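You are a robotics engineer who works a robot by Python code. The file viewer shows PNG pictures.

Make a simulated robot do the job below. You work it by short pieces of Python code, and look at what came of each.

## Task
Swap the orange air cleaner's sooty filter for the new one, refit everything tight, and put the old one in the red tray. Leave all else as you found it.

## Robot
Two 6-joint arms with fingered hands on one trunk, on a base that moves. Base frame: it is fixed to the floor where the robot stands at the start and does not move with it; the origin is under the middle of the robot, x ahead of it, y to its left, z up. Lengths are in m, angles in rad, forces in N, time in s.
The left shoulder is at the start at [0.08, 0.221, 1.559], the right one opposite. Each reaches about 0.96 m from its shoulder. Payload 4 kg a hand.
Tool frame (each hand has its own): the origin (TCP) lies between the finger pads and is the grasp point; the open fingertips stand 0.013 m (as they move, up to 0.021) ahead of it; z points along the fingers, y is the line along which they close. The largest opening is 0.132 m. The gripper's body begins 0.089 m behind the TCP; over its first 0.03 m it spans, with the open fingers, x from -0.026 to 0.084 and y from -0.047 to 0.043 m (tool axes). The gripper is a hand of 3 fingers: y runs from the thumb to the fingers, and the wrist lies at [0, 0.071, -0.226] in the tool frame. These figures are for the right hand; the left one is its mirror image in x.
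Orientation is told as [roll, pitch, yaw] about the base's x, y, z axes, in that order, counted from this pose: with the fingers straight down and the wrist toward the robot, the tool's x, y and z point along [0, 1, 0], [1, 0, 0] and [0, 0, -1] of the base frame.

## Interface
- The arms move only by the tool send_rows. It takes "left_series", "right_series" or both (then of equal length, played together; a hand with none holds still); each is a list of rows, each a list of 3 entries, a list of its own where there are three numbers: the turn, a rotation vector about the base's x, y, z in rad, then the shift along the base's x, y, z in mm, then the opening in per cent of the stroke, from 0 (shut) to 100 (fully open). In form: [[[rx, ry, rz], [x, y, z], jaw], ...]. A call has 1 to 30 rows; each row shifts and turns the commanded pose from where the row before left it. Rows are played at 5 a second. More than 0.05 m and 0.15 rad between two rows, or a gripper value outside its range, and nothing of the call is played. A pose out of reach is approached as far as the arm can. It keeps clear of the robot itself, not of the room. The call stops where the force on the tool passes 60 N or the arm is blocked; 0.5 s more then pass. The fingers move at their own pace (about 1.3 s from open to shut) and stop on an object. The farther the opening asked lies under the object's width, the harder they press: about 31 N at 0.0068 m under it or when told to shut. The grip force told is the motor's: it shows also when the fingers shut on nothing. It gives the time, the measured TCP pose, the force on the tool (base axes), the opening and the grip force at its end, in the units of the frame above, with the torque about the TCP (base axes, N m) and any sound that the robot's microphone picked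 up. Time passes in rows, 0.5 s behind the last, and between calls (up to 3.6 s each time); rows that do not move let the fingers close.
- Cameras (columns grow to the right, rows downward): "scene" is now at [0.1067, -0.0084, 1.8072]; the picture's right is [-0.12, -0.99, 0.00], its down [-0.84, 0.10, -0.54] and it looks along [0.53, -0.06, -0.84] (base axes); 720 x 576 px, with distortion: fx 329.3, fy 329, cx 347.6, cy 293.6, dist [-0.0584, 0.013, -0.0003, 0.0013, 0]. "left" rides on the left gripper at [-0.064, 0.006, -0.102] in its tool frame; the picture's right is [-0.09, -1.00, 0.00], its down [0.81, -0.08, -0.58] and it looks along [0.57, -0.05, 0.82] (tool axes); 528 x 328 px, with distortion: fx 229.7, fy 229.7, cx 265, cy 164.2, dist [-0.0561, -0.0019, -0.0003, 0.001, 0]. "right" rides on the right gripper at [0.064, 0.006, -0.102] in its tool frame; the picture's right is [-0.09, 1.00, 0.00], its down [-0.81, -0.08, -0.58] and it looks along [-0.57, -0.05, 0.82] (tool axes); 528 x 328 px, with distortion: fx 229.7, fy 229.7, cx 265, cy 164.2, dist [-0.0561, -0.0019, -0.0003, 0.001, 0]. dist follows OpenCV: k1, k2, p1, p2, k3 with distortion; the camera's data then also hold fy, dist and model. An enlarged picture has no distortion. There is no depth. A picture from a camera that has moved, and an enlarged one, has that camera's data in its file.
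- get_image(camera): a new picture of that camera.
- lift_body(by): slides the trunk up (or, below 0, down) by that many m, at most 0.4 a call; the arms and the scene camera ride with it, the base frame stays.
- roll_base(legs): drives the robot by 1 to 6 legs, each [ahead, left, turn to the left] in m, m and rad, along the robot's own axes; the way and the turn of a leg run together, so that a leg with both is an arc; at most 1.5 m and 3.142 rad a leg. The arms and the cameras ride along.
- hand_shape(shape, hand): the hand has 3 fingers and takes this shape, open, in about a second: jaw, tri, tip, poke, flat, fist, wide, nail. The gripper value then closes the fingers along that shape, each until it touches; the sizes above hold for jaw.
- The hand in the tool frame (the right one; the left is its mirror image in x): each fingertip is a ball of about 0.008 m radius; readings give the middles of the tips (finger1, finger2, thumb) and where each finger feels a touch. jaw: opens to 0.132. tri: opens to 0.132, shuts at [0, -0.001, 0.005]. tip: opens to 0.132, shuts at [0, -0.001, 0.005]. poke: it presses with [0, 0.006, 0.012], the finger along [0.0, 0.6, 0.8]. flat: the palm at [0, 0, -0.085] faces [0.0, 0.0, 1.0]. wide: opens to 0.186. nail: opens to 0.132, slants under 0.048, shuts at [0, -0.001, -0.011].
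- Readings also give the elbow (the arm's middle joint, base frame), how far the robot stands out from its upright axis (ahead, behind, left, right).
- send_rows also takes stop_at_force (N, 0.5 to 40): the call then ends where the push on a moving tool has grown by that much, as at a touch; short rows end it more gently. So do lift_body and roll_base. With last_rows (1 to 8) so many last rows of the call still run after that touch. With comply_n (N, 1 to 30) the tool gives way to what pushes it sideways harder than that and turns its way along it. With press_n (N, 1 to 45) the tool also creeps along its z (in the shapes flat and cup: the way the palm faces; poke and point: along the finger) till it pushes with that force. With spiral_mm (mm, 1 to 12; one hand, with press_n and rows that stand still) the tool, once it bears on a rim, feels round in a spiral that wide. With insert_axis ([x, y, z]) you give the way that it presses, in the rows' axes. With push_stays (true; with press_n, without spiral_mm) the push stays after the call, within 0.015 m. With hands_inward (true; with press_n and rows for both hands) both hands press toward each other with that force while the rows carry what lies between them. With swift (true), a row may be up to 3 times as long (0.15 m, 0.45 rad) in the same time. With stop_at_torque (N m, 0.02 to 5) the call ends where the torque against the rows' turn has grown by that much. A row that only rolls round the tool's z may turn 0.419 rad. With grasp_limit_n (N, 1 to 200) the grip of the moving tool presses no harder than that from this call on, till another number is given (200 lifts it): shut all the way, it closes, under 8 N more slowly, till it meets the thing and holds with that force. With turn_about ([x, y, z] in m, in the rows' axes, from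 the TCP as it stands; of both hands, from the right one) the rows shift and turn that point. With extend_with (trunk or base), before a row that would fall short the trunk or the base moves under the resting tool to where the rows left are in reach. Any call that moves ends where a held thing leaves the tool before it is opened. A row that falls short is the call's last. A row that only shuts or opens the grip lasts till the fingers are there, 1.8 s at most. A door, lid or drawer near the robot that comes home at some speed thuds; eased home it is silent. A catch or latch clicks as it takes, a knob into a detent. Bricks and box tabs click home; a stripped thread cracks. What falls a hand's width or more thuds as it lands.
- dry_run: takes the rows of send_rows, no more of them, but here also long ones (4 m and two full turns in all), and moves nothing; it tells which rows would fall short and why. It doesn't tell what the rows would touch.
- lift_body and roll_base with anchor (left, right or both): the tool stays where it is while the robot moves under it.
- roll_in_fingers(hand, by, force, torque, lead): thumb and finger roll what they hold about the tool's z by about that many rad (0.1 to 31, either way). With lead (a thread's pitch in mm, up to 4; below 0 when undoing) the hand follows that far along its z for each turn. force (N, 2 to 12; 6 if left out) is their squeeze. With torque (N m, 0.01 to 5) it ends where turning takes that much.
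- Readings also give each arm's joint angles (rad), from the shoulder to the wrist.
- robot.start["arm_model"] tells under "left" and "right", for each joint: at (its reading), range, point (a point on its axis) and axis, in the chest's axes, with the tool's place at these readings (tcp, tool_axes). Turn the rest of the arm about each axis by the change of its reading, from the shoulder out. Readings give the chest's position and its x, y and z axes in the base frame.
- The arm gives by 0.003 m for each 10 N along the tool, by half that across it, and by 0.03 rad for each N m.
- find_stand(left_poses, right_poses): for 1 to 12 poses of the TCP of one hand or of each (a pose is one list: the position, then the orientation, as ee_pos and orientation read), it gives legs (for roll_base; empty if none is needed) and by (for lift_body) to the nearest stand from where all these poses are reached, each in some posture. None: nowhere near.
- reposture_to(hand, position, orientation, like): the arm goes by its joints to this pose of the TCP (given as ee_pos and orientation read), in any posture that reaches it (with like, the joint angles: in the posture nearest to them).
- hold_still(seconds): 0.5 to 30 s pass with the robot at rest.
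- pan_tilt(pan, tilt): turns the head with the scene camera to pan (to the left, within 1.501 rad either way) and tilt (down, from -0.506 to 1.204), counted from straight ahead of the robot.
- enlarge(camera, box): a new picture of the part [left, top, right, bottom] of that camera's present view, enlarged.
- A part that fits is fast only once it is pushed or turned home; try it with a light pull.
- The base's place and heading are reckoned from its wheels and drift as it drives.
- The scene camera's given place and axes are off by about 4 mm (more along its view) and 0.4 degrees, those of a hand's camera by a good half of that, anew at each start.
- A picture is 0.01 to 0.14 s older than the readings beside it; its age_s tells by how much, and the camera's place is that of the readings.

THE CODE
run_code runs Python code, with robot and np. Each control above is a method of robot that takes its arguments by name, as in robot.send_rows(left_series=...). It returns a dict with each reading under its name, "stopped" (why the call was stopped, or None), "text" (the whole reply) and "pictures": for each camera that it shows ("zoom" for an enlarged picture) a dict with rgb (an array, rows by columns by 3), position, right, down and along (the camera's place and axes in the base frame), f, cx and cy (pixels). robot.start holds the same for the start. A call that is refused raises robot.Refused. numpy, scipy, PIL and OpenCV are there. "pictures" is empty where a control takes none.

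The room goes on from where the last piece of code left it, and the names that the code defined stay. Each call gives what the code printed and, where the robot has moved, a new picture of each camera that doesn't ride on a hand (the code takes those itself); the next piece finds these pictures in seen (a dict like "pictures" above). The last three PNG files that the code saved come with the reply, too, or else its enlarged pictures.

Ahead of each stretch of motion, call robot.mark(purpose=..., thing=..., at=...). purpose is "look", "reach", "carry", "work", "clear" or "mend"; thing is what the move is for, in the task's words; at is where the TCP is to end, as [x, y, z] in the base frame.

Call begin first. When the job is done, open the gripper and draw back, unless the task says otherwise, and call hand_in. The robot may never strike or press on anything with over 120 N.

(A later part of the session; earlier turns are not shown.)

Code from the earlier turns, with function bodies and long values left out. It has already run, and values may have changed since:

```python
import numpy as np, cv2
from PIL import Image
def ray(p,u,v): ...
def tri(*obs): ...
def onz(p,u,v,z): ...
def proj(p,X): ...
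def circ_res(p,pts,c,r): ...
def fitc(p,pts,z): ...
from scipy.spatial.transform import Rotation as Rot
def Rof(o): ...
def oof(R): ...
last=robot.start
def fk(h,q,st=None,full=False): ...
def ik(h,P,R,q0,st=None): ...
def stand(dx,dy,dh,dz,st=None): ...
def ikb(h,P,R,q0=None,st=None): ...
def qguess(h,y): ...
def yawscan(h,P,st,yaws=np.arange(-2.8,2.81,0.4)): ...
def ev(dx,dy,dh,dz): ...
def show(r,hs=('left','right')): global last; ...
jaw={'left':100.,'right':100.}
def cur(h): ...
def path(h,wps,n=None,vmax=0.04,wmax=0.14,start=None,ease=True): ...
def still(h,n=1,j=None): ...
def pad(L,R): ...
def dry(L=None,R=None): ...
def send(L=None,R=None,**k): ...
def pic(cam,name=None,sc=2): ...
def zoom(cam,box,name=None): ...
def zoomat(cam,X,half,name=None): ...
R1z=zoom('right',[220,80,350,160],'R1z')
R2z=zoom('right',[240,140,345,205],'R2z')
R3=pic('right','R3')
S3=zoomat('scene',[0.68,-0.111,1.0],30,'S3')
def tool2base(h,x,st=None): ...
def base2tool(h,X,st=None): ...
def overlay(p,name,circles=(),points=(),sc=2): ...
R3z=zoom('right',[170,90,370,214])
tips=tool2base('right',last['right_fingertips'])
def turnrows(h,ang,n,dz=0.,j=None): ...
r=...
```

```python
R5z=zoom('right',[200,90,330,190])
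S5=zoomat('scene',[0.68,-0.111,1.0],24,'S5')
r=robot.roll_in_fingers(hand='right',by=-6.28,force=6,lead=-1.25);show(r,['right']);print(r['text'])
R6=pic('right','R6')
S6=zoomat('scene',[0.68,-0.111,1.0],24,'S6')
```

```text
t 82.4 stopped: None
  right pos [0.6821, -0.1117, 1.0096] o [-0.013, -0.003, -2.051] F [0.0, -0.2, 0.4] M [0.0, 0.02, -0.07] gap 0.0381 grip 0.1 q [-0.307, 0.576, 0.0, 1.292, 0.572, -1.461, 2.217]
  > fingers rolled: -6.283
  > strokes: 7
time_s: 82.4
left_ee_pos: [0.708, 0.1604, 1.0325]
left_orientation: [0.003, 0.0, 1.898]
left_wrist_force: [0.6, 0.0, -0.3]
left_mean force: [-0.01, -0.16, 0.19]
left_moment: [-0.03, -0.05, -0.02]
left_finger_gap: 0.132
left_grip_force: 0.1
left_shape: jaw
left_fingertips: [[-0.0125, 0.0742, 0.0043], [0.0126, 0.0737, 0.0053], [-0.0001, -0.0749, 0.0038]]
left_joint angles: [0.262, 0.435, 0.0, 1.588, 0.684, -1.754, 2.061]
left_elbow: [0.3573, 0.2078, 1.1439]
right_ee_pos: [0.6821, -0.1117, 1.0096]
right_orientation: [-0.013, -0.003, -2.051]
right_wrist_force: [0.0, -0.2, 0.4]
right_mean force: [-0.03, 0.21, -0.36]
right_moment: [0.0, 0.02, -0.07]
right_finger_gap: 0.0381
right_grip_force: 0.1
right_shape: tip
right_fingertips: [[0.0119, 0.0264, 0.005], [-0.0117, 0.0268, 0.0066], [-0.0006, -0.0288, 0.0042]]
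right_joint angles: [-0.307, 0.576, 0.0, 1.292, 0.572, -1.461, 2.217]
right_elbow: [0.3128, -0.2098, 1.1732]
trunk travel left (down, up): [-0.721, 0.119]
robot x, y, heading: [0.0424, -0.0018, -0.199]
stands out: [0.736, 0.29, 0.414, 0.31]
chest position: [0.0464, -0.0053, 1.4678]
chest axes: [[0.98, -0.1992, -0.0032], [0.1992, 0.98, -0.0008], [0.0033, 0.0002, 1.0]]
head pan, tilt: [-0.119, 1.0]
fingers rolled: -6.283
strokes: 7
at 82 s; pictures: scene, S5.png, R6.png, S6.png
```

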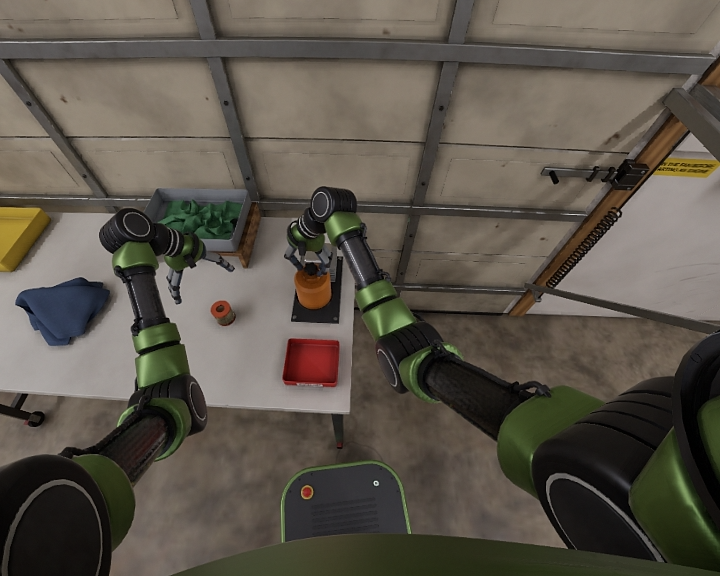

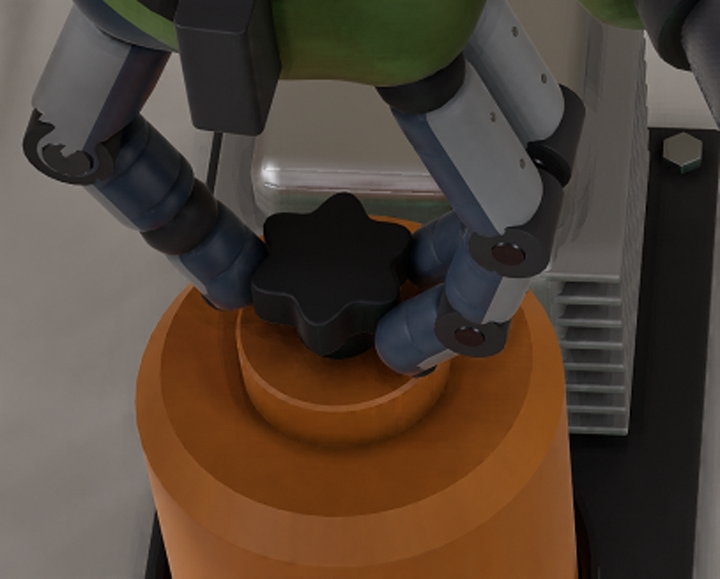

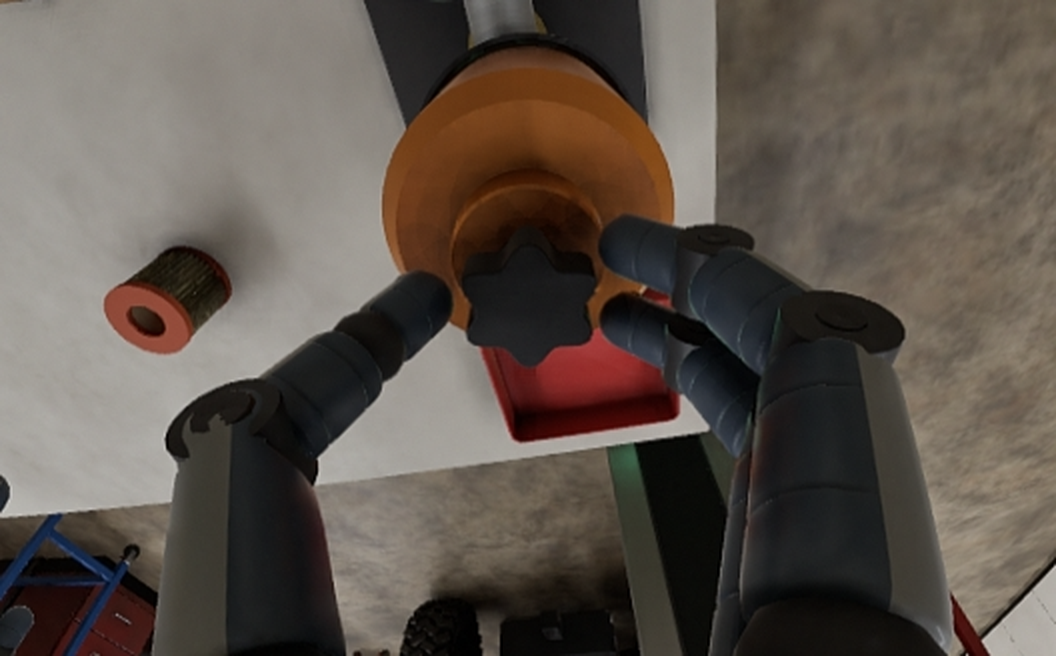

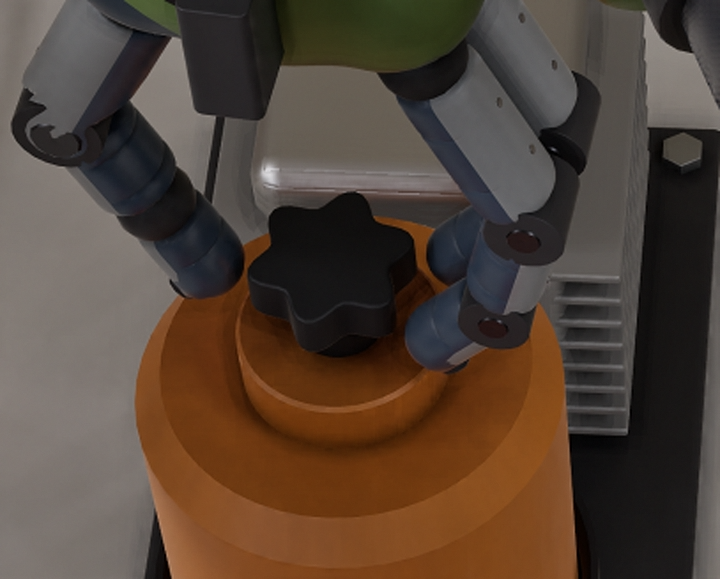

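```python
R6z=zoom('right',[200,90,330,190])
Image.fromarray(np.hstack([R5z['rgb'],R6z['rgb']])).resize((1584,492),Image.LANCZOS).save('cmpR.png')
Image.fromarray(np.hstack([S5['rgb'][170:430,220:460],S6['rgb'][170:430,220:460]])).resize((1440,780),Image.LANCZOS).save('cmpS.png')
print(proj(S6,[[0.681,-0.112,1.012],[0.681,-0.112,1.013]]))
```

```text
[[357.6215 254.4628]
 [357.2275 251.7572]]
at 82 s; pictures: cmpR.png, cmpS.png
```

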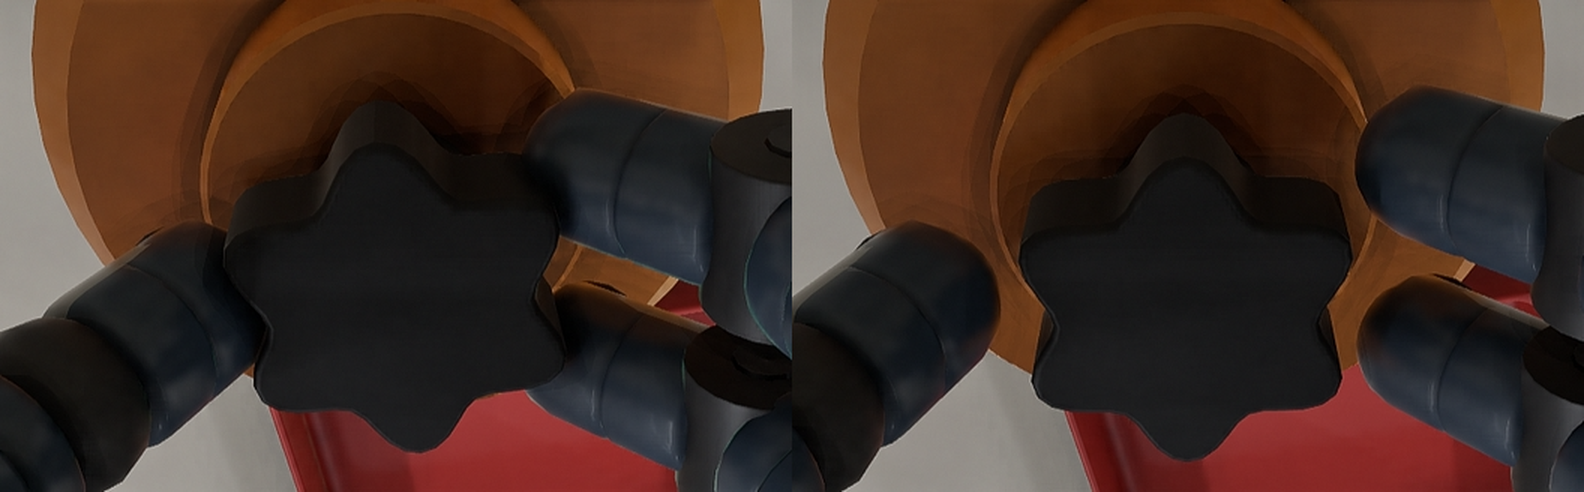

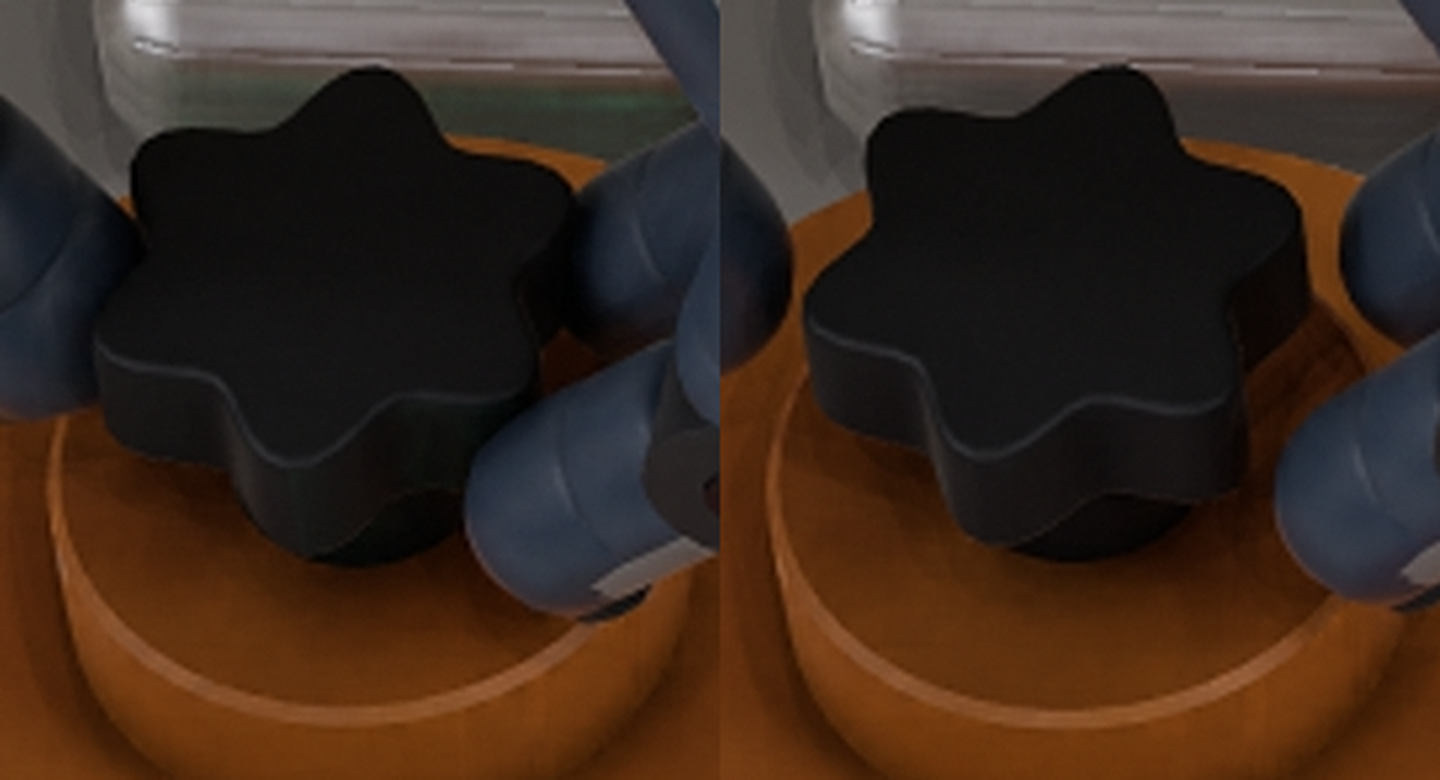

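```python
r=robot.roll_in_fingers(hand='right',by=-18.85,force=6,lead=-1.1);show(r,['right']);print(r['right_fingertips'])
R7=pic('right','R7')
S7=zoomat('scene',[0.68,-0.111,1.0],24,'S7')
```

```text
t 149.5 stopped: None
  right pos [0.681, -0.1123, 1.0101] o [-0.017, -0.01, -1.183] F [-0.4, 0.3, 0.7] M [-0.03, 0.01, -0.02] gap 0.0389 grip 0.1 q [-0.298, 0.773, 0.0, 0.946, 0.689, -1.878, 1.45]
  > fingers rolled: -7.156
  > strokes: 7
[[0.0124, 0.0278, 0.0061], [-0.0121, 0.0272, 0.0055], [-0.0006, -0.0288, 0.0042]]
at 150 s; pictures: scene, R7.png, S7.png
```

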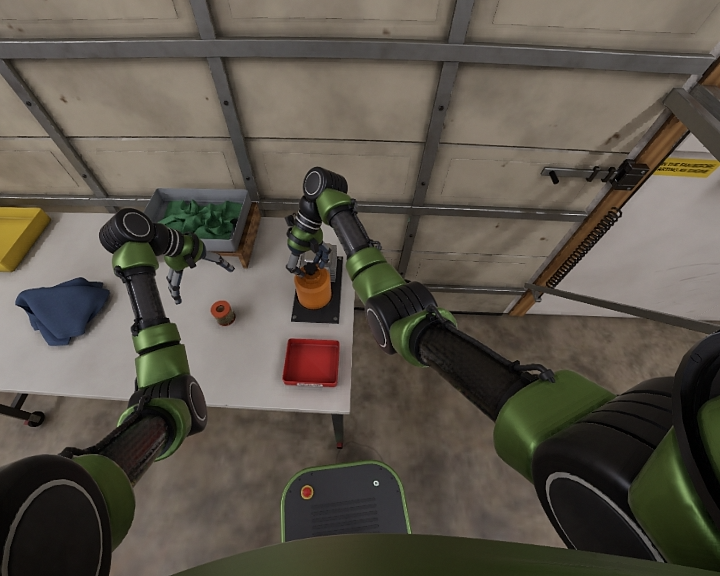

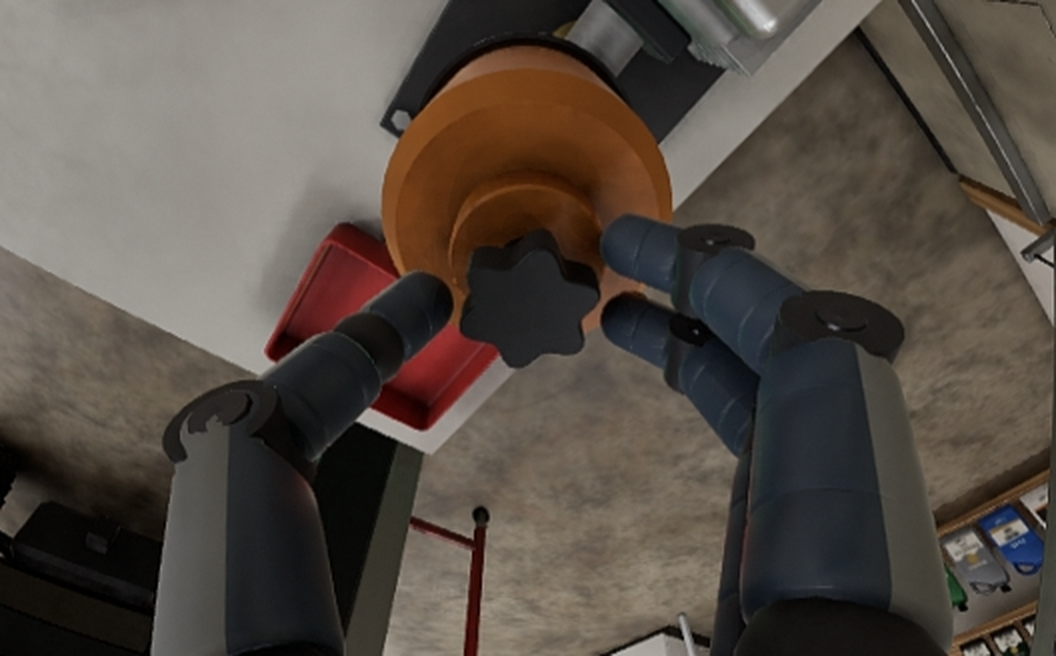

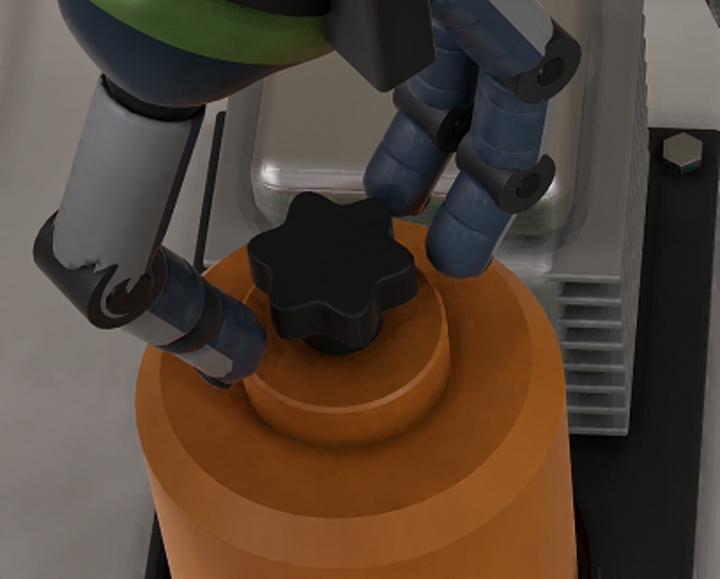

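```python
lob=[(540,247),(599,295),(578,350),(515,366),(461,328),(472,265)]
Pk=np.array([onz(R7,u/2-0.25,v/2-0.25,1.0143) for u,v in lob]);ck=Pk.mean(0);an=np.arctan2(Pk[:,1]-ck[1],Pk[:,0]-ck[0]);print(ck,an,np.angle(np.mean(np.exp(6j*an)))/6)
print(base2tool('right',ck))
for y in (-2.8,-2.7,-2.6,-1.1,-1.0,-0.9,-0.8): print(y,ikb('right',np.array([0.681,-0.112,1.013]),Rof([0,0,y]),qguess('right',y+0.2)))
def fixrow(h,P,yaw=None,j=None):
    p,o=cur(h);yaw=o[2] if yaw is None else yaw
    rv=Rot.from_matrix(Rof([0,0,yaw])@Rof(o).T).as_rotvec()
    return [[rv.tolist(),((np.array(P)-p)*1000).tolist(),jaw[h] if j is None else j]]
jaw['right']=34
test=fixrow('right',[0.6814,-0.1119,1.0125],j=34)+turnrows('right',-1.5,4,j=34)+still('right',1,0)+turnrows('right',1.571,4,1.5,j=0)
d=dry(R=test)
```

```text
[ 0.6803 -0.1121  1.0143] [ 0.1324 -1.0154 -2.0297 -3.0435  2.1484  1.073 ] 0.06761563914301726
[[-0.0007 -0.0005 -0.0042]]
-2.8 (array([-0.3857,  0.5025,  0.    ,  1.4158,  0.1075, -1.2279,  2.9858]), np.float64(5.118390792160764e-07), np.float64(0.01620796511566036))
-2.7 (array([-0.3731,  0.5066,  0.    ,  1.409 ,  0.1826, -1.2405,  2.8743]), np.float64(1.3026677830745443e-07), np.float64(0.12766618053876888))
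-2.6 (array([-0.361 ,  0.5129,  0.    ,  1.3987,  0.2549, -1.2593,  2.7647]), np.float64(1.296399959750861e-09), np.float64(0.2372904265077027))
-1.1 (array([-0.2968,  0.8049,  0.    ,  0.885 ,  0.6859, -1.9013,  1.3558]), np.float64(3.304259045217672e-10), np.float64(0.10586781398211964))
-1.0 (array([-0.3013,  0.8333,  0.    ,  0.8319,  0.6633, -1.9412,  1.2604]), np.float64(1.8190728410469484e-11), np.float64(0.06590658207676525))
-0.9 (array([-0.3067,  0.8624,  0.    ,  0.7768,  0.6337, -1.9775,  1.1622]), np.float64(2.6173167494544573e-10), np.float64(0.029672046286690623))
-0.8 (array([-0.313 ,  0.8945,  0.    ,  0.7149,  0.5968, -2.0071,  1.0599]), np.float64(0.00040581528151348214), np.float64(2.3296554907403788e-08))
DRY 10 every row is in reach
right fingertips at the last pose, as now bent (base frame): [[0.705, -0.131, 1.009], [0.684, -0.141, 1.009], [0.669, -0.085, 1.011]]
at 150 s; pictures: scene
```

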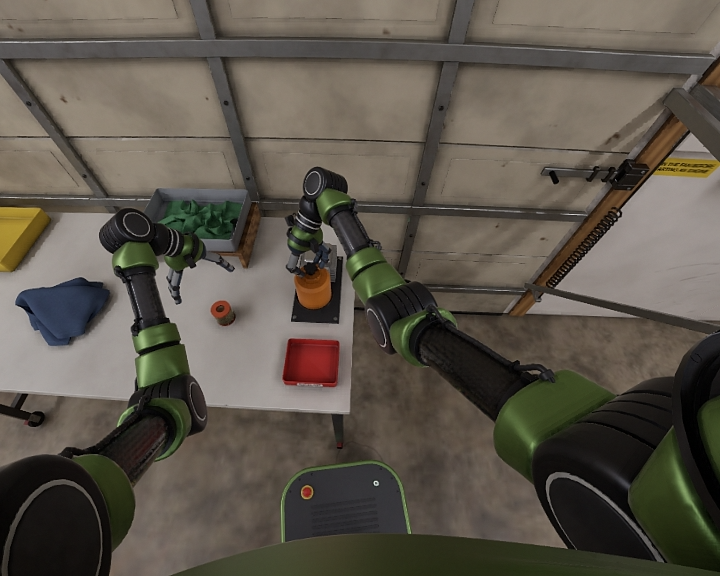

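```python
robot.mark(purpose='work',thing="air cleaner's knob",at=[0.681,-0.112,1.014])
p,o=cur('right')
rows=fixrow('right',[0.6812,-0.1119,1.0125],yaw=o[2]-0.1,j=35)+turnrows('right',-2.58-(o[2]-0.1),4,j=35)+still('right',1,0)+turnrows('right',1.571,4,1.45,j=0)+still('right',2,0)
r=send(R=rows,grasp_limit_n=12);print(r.get('right_mean force'),r['right_fingertips'])
R8=pic('right','R8')
```

```text
t 153.4 stopped: None
  right pos [0.6788, -0.1129, 1.0136] o [-0.002, 0.005, -1.014] F [-5.8, -2.7, -1.3] M [-0.05, 0.02, -0.03] gap 0.0278 grip 12.1 q [-0.3, 0.808, 0.0, 0.885, 0.674, -1.957, 1.29]
  > right_touch: [[0.0105, 0.0169, 0.0048], [-0.0078, 0.0186, 0.0051], [0.0001, -0.0161, 0.0048]]
  > right joints allow a turn about the tool's z of: [1.745, -0.175]
[-7.78, -2.27, -0.85] [[0.0119, 0.022, 0.0053], [-0.0123, 0.0222, 0.0049], [-0.0004, -0.0226, 0.0042]]
at 153 s; pictures: scene, R8.png
```

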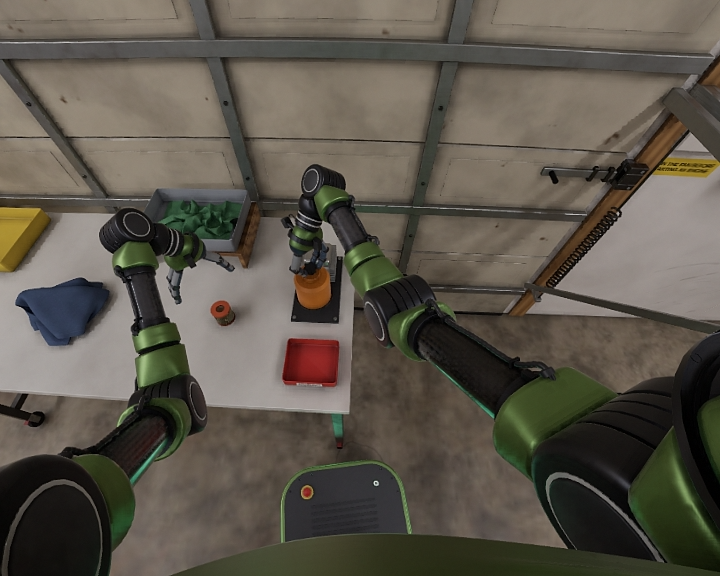

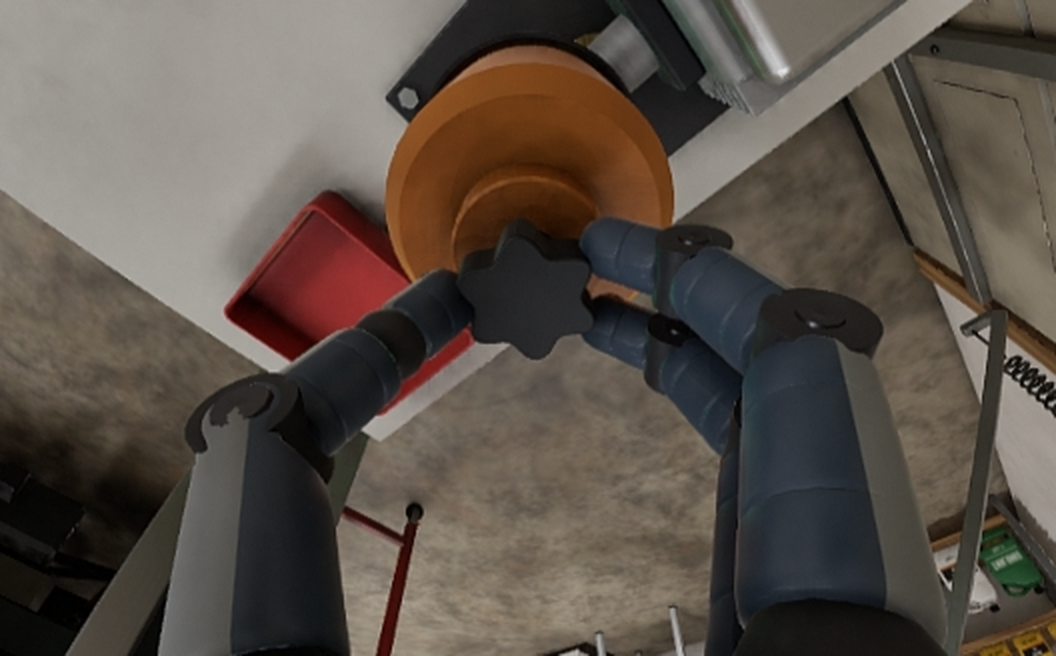

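```python
r=send(R=[[[0,0,0],[-1.0,-0.3,1.6],0]]+still('right',3,0));print(r.get('right_mean force'),r['right_fingertips'])
R9=pic('right','R9')
```

```text
t 154.2 stopped: None
  right pos [0.6787, -0.1129, 1.014] o [-0.004, 0.004, -1.012] F [-5.5, -1.7, -4.2] M [-0.03, 0.02, -0.04] gap 0.0278 grip 11.7 q [-0.3, 0.803, 0.0, 0.895, 0.675, -1.96, 1.293]
  > right_touch: [[0.0101, 0.0177, 0.0049], [-0.009, 0.0185, 0.0051], [-0.0005, -0.0153, 0.0045]]
  > right joints allow a turn about the tool's z of: [1.745, 0.0]
[-4.91, -1.92, -3.97] [[0.0119, 0.0231, 0.0047], [-0.0123, 0.0222, 0.0049], [-0.0004, -0.0226, 0.0042]]
at 154 s; pictures: scene, R9.png
```

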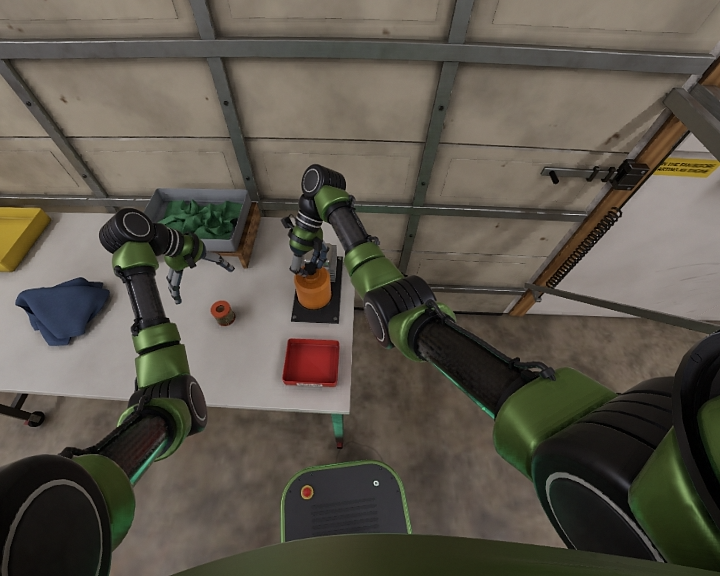

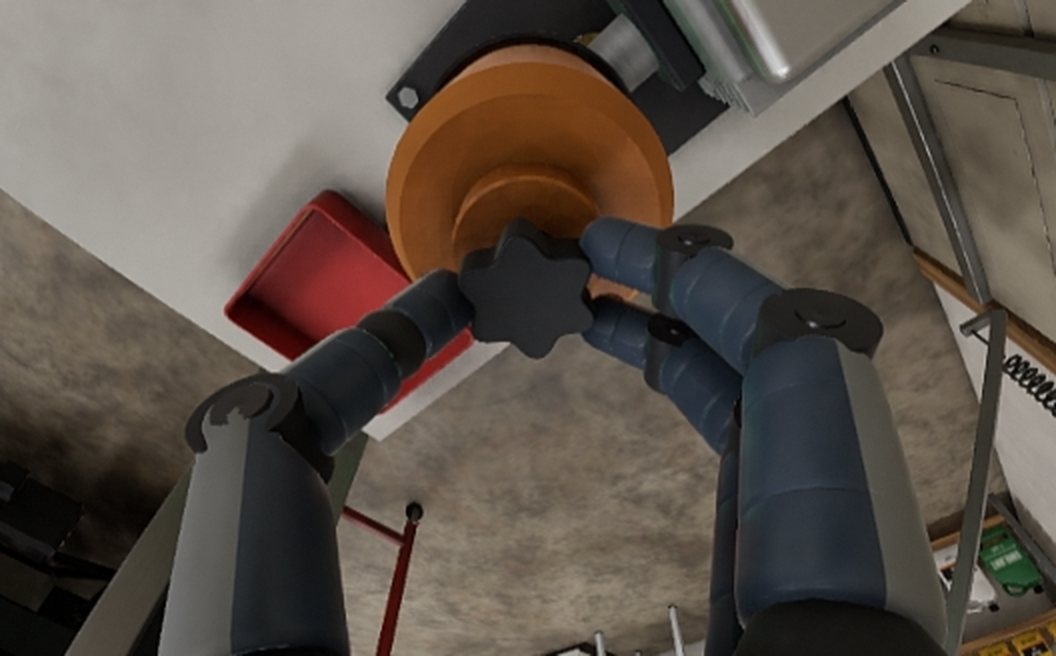

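```python
def unstroke(h,shift=(0,0),back=2.6,ang=1.571,op=35,lead=1.0,pull=2.6):
    rows=[[[0,0,0],[shift[0],shift[1],-back],op]]+turnrows(h,-ang,4,j=op)+still(h,1,0)
    t=turnrows(h,ang,4,lead*ang/6.283,j=0);t[-1][1][2]+=pull*0.6;t[-2][1][2]+=pull*0.4
    rows+=t+still(h,3,0)
    r=robot.send_rows(**{h+'_series':rows});jaw[h]=0
    global last;last={**last,**{k:v for k,v in r.items() if k!='pictures'}}
    print(r['time_s'],r['stopped'],r[h+'_ee_pos'],r[h+'_orientation'],'F',r.get(h+'_mean force'),'M',r[h+'_moment'],'gap',r[h+'_finger_gap'],[l for l in r['text'].split('\n') if 'sound' in l or 'hear' in l])
    return r
nst=0
r=unstroke('right',shift=(0.3,-1.0),back=2.8);nst+=1
R9=pic('right','R9')
```

```text
158.1 None [0.6816, -0.1125, 1.0139] [0.002, 0.007, -1.013] F [-2.09, 2.97, -2.42] M [0.0, 0.01, -0.02] gap 0.0271 []
at 158 s; pictures: scene, R9.png
```

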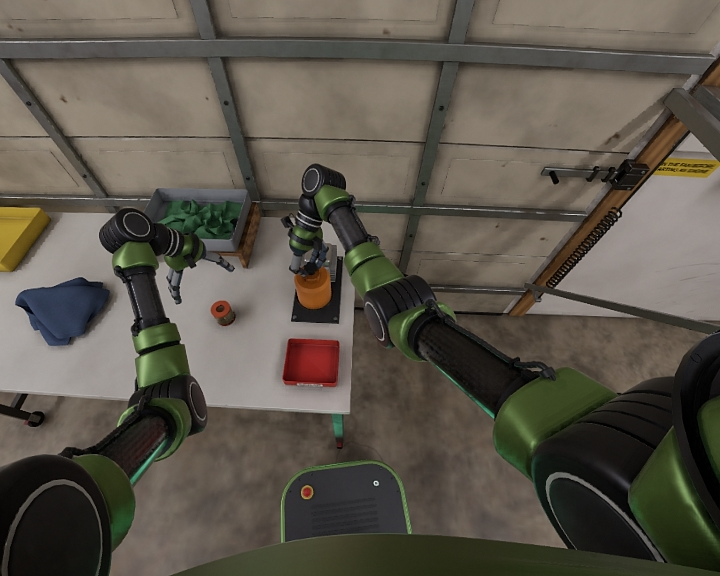

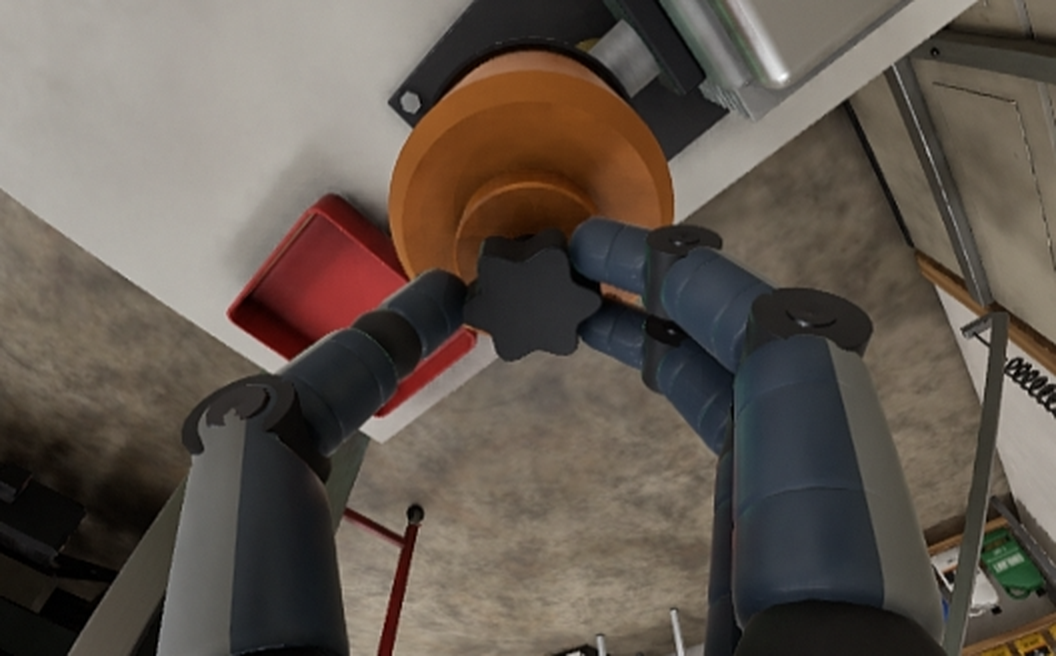

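```python
for i in range(8):
    r=unstroke('right',shift=(-0.5,0.2) if i==0 else (0,0),back=2.6);nst+=1
    if r['stopped'] or r['right_mean force'][2]>-1.6: break
print(nst)
R9=pic('right','R9')
S8=zoomat('scene',[0.68,-0.111,1.0],24,'S8')
```

```text
162.0 None [0.6796, -0.1133, 1.0144] [-0.002, 0.004, -1.016] F [-4.15, -0.4, -3.6] M [-0.02, 0.02, -0.06] gap 0.0272 []
165.7 None [0.6798, -0.1132, 1.0145] [0.0, 0.006, -1.012] F [-3.46, -1.76, -6.07] M [-0.07, -0.03, -0.03] gap 0.0283 []
169.6 None [0.6811, -0.112, 1.0159] [0.002, 0.003, -1.015] F [-1.12, -0.11, -4.48] M [0.0, -0.02, -0.08] gap 0.0292 []
173.5 None [0.6794, -0.1138, 1.0159] [0.002, 0.0, -1.016] F [-0.25, 0.21, -3.97] M [-0.06, -0.03, 0.0] gap 0.0266 []
177.2 None [0.6807, -0.113, 1.0146] [-0.002, 0.004, -1.014] F [-2.7, -1.19, -5.33] M [-0.06, -0.01, -0.05] gap 0.0295 []
181.1 None [0.6819, -0.1114, 1.0195] [-0.001, 0.004, -1.014] F [-0.81, -0.93, -0.44] M [0.0, 0.0, 0.0] gap 0.0301 []
7
at 181 s; pictures: scene, R9.png, S8.png
```

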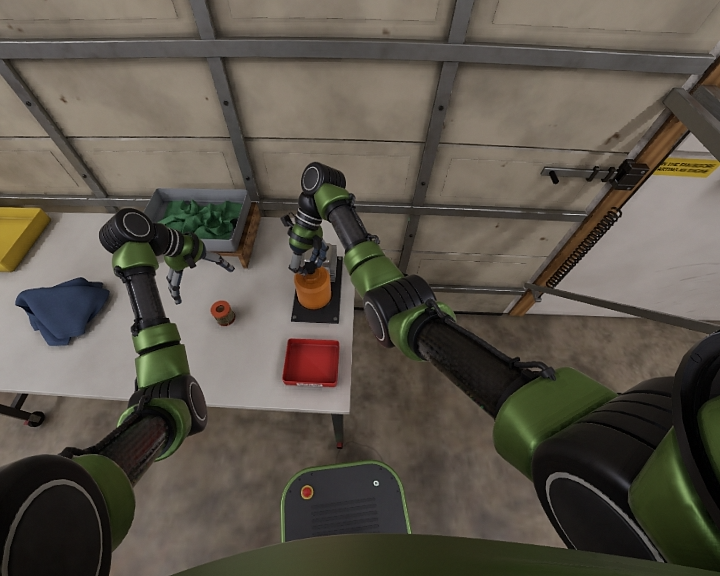

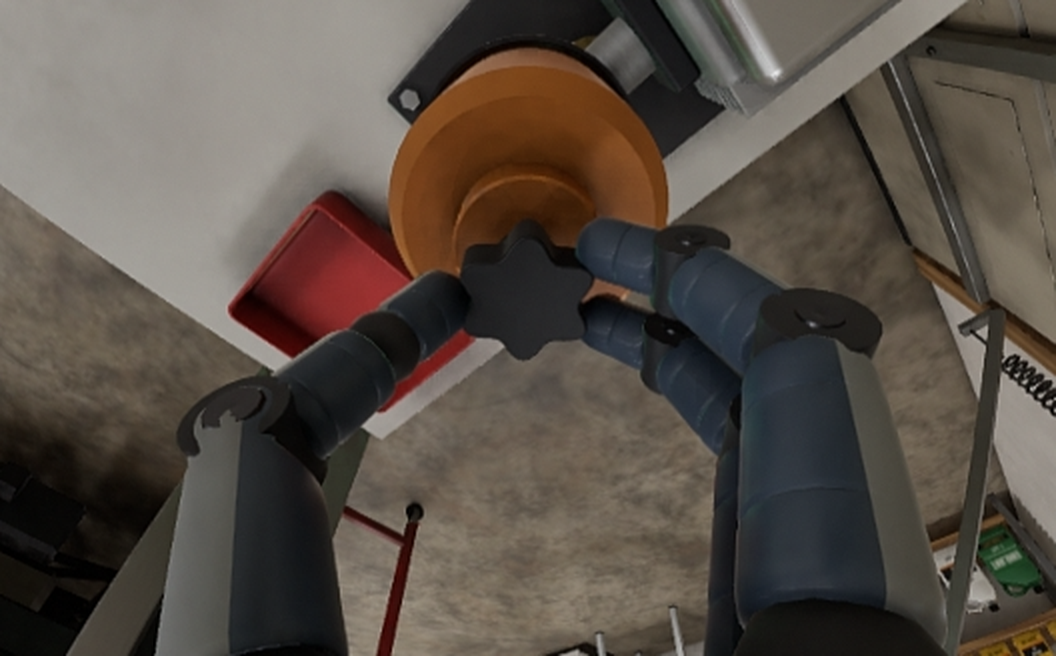

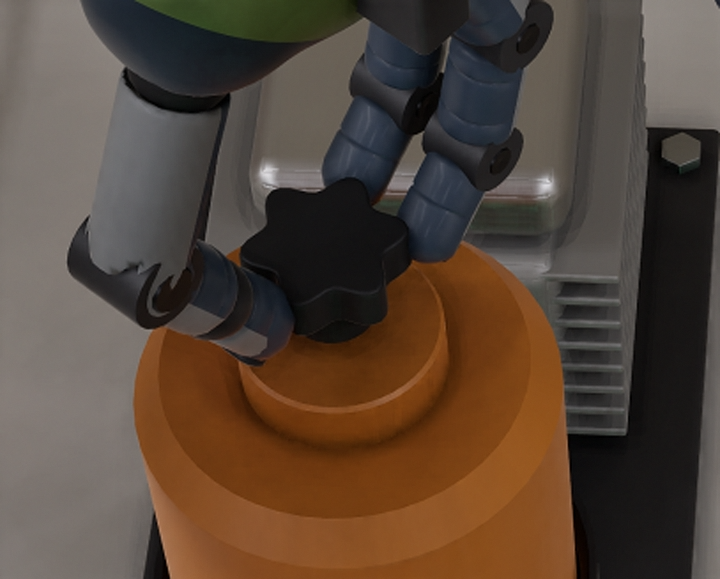

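```python
KNOB_OFF=dict(last);KNOB_OFF_PIC=R9
R9z=zoom('right',[200,90,330,190])
robot.mark(purpose='carry',thing="air cleaner's knob",at=[0.682,-0.111,1.055])
rows=[[[0,0,0],[0,0,4],0],[[0,0,-0.1],[0,0,6],0],[[0,0,-0.14],[0,0,8],0],[[0,0,-0.14],[0,0,9],0],[[0,0,-0.14],[0,0,8],0]]
r=send(R=rows)
R10=pic('right','R10')
S9=zoomat('scene',[0.68,-0.111,1.01],28,'S9')
```

```text
t 182.7 stopped: None
  right pos [0.68, -0.1111, 1.0551] o [0.002, -0.001, -1.533] F [-0.1, -0.2, 0.1] M [0.01, -0.01, 0.03] gap 0.0301 grip 12.0 q [-0.29, 0.689, 0.0, 1.222, 0.717, -1.794, 1.827]
  > right_touch: [[0.0078, 0.0173, 0.0046], [-0.0086, 0.0157, 0.0054], [-0.0015, -0.0171, 0.0034]]
  > right joints allow a turn about the tool's z of: [1.222, -0.349]
at 183 s; pictures: scene, R10.png, S9.png
```

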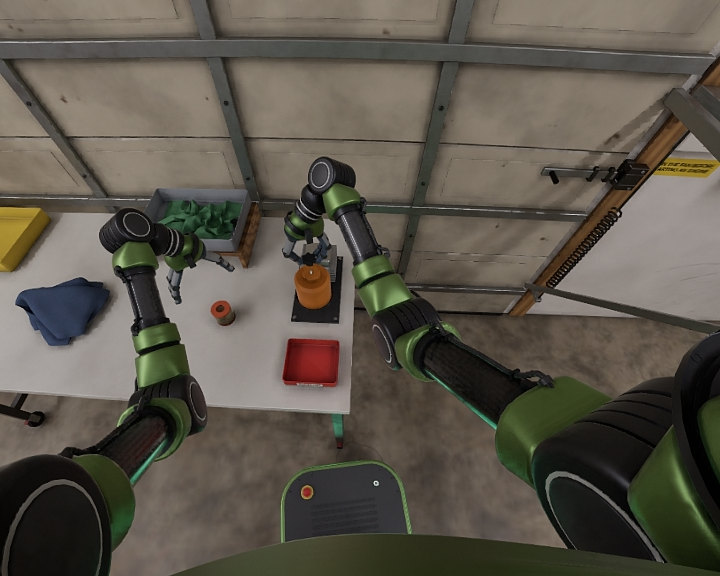

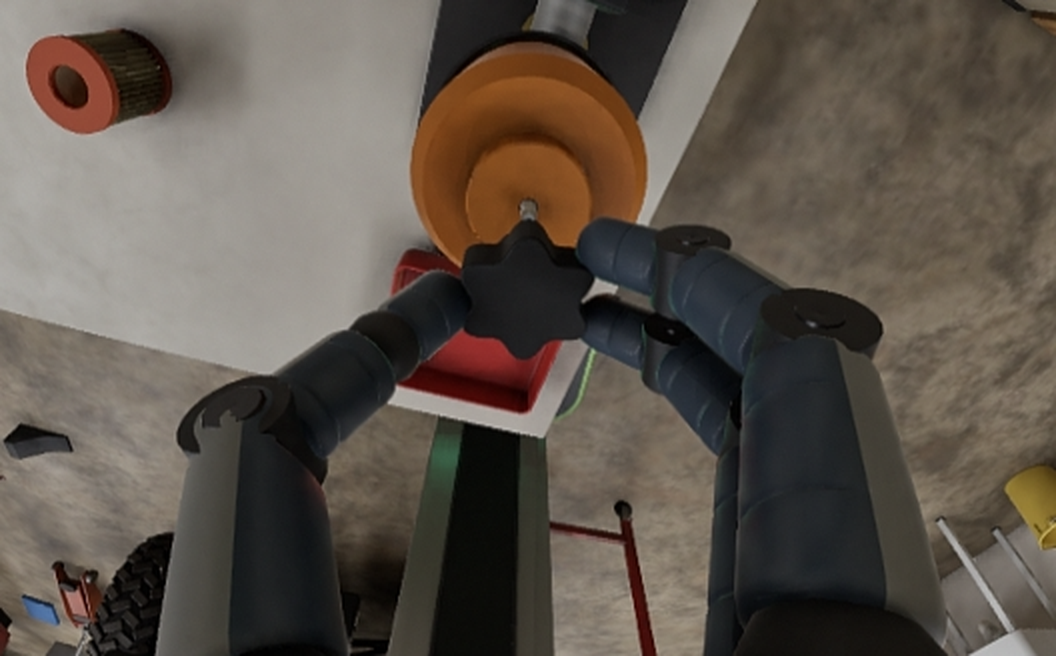

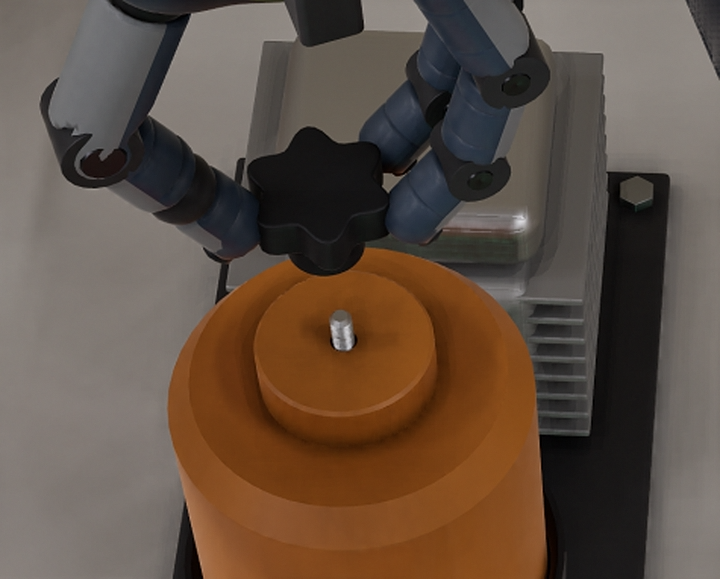

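```python
R10z=zoom('right',[225,65,305,125],'R10z')
robot.mark(purpose='reach',thing="air cleaner's cover",at=[0.681,-0.112,1.035])
Rr=path('right',[([0.75,-0.29,1.04],-2.6,0)],n=10)
Ll=path('left',[([0.70,0.08,1.04],1.9,90),([0.681,-0.112,1.035],1.9,60)],n=12)
d=dry(Ll,Rr)
if 'every row is in reach' in d['text']:
    r=send(Ll,Rr);print(r['left_fingertips'])
    L2=pic('left','L2');R11=pic('right','R11')
```

```text
DRY 12 every row is in reach
left fingertips at the last pose, as now bent (base frame): [[0.669, -0.038, 1.03], [0.646, -0.046, 1.03], [0.706, -0.183, 1.031]]
right fingertips at the last pose, as now bent (base frame): [[0.738, -0.313, 1.034], [0.727, -0.292, 1.034], [0.771, -0.279, 1.036]]
t 186.3 stopped: None
  left pos [0.6832, -0.1146, 1.0352] o [-0.004, 0.003, 1.899] F [0.5, -0.3, -0.5] M [0.0, 0.03, 0.01] gap 0.0787 grip 0.1 q [-0.258, 0.518, 0.0, 1.461, 0.475, -1.452, 2.428]
  right pos [0.7509, -0.2911, 1.0388] o [0.0, 0.008, -2.599] F [-0.5, -0.8, -1.0] M [0.02, -0.02, -0.02] gap 0.0293 grip 11.6 q [-0.052, 0.716, 0.0, 1.131, 0.445, -1.29, 2.449]
  > right_touch: [[0.0076, 0.0165, 0.0046], [-0.0103, 0.0155, 0.0052], [-0.0016, -0.0168, 0.0038]]
  > left joints allow a turn about the tool's z of: [1.047, -0.524]
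  > right joints allow a turn about the tool's z of: [0.349, -1.047]
[[-0.0124, 0.0468, 0.0062], [0.012, 0.0469, 0.0061], [0.0, -0.0479, 0.0043]]
at 186 s; pictures: scene, R10z.png, L2.png, R11.png
```

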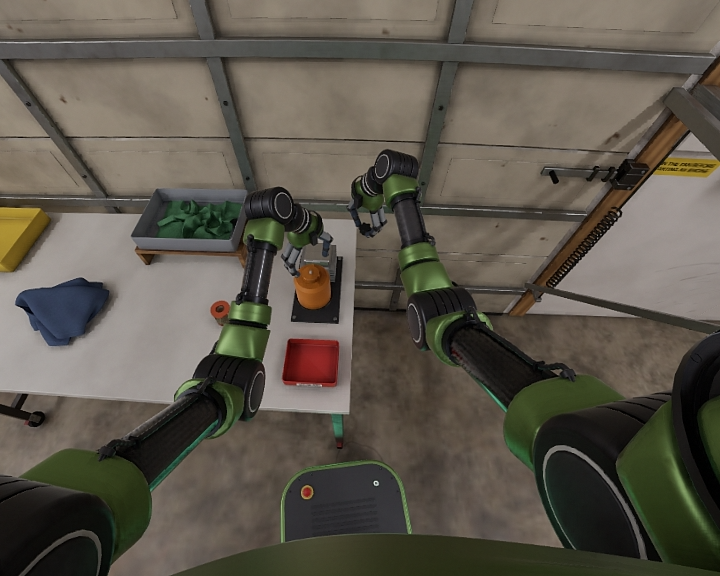

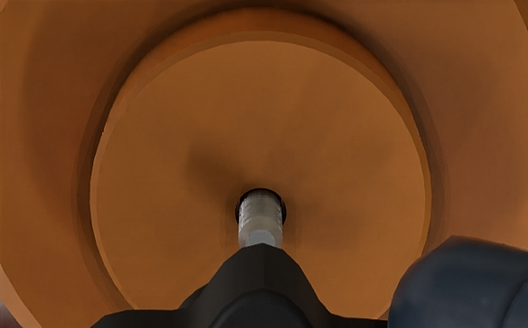

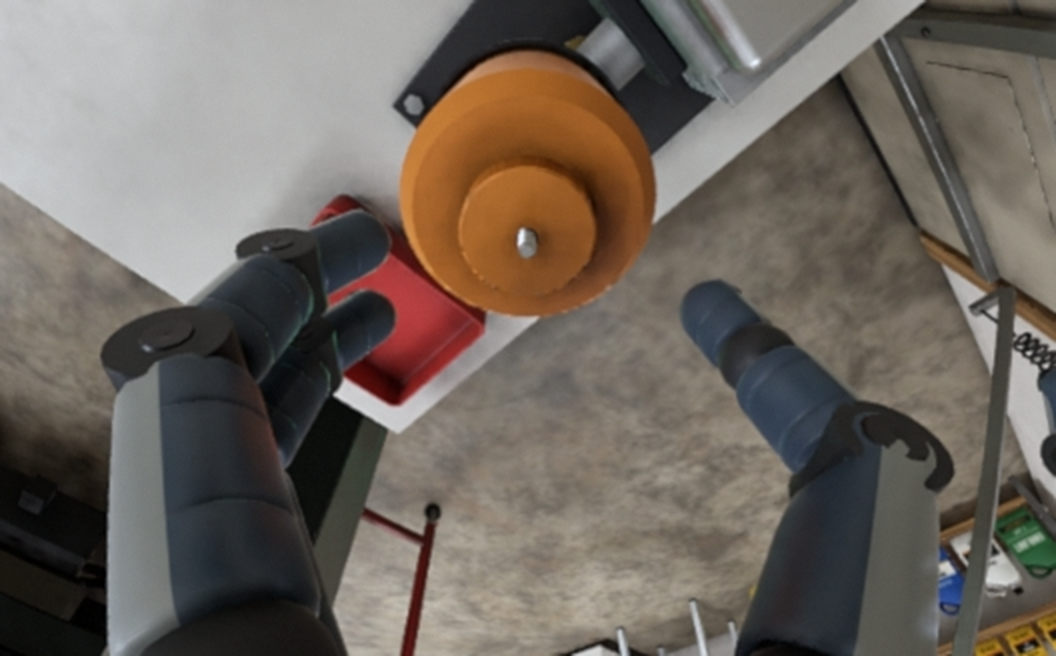

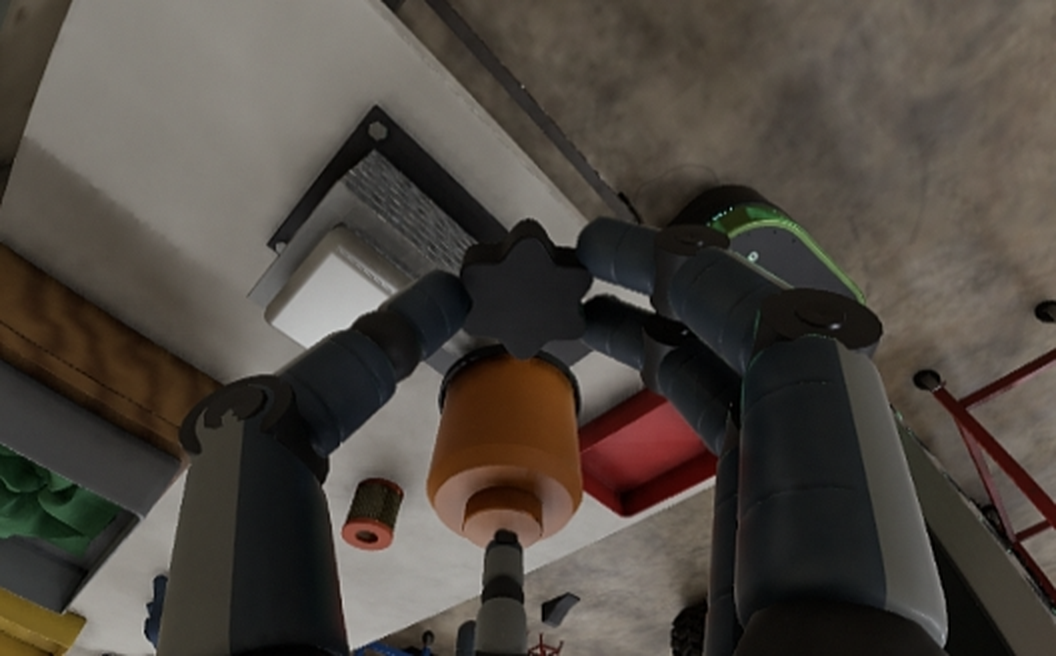

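```python
L2z=zoom('left',[190,65,335,165])
overlay(L2z,'L2z',[([0.681,-0.1125,0.9875],0.024),([0.681,-0.1125,0.962],0.050),([0.681,-0.1125,0.9715],0.043)],[([0.681,-0.1125,0.999],0.003)])
R11z=zoom('right',[195,160,315,280])
overlay(R11z,'R11z',[([0.681,-0.1125,0.9875],0.024),([0.681,-0.1125,0.9715],0.024),([0.681,-0.1125,0.962],0.050),([0.681,-0.1125,0.882],0.056)],[([0.681,-0.1125,0.999],0.003)],sc=3)
overlay(R10z,'R10z',[([0.681,-0.1125,0.9875],0.024),([0.681,-0.1125,0.9875],0.0036)],[([0.681,-0.1125,0.999],0.003)])
```

```text
at 186 s; pictures: L2z.png, R11z.png, R10z.png
```

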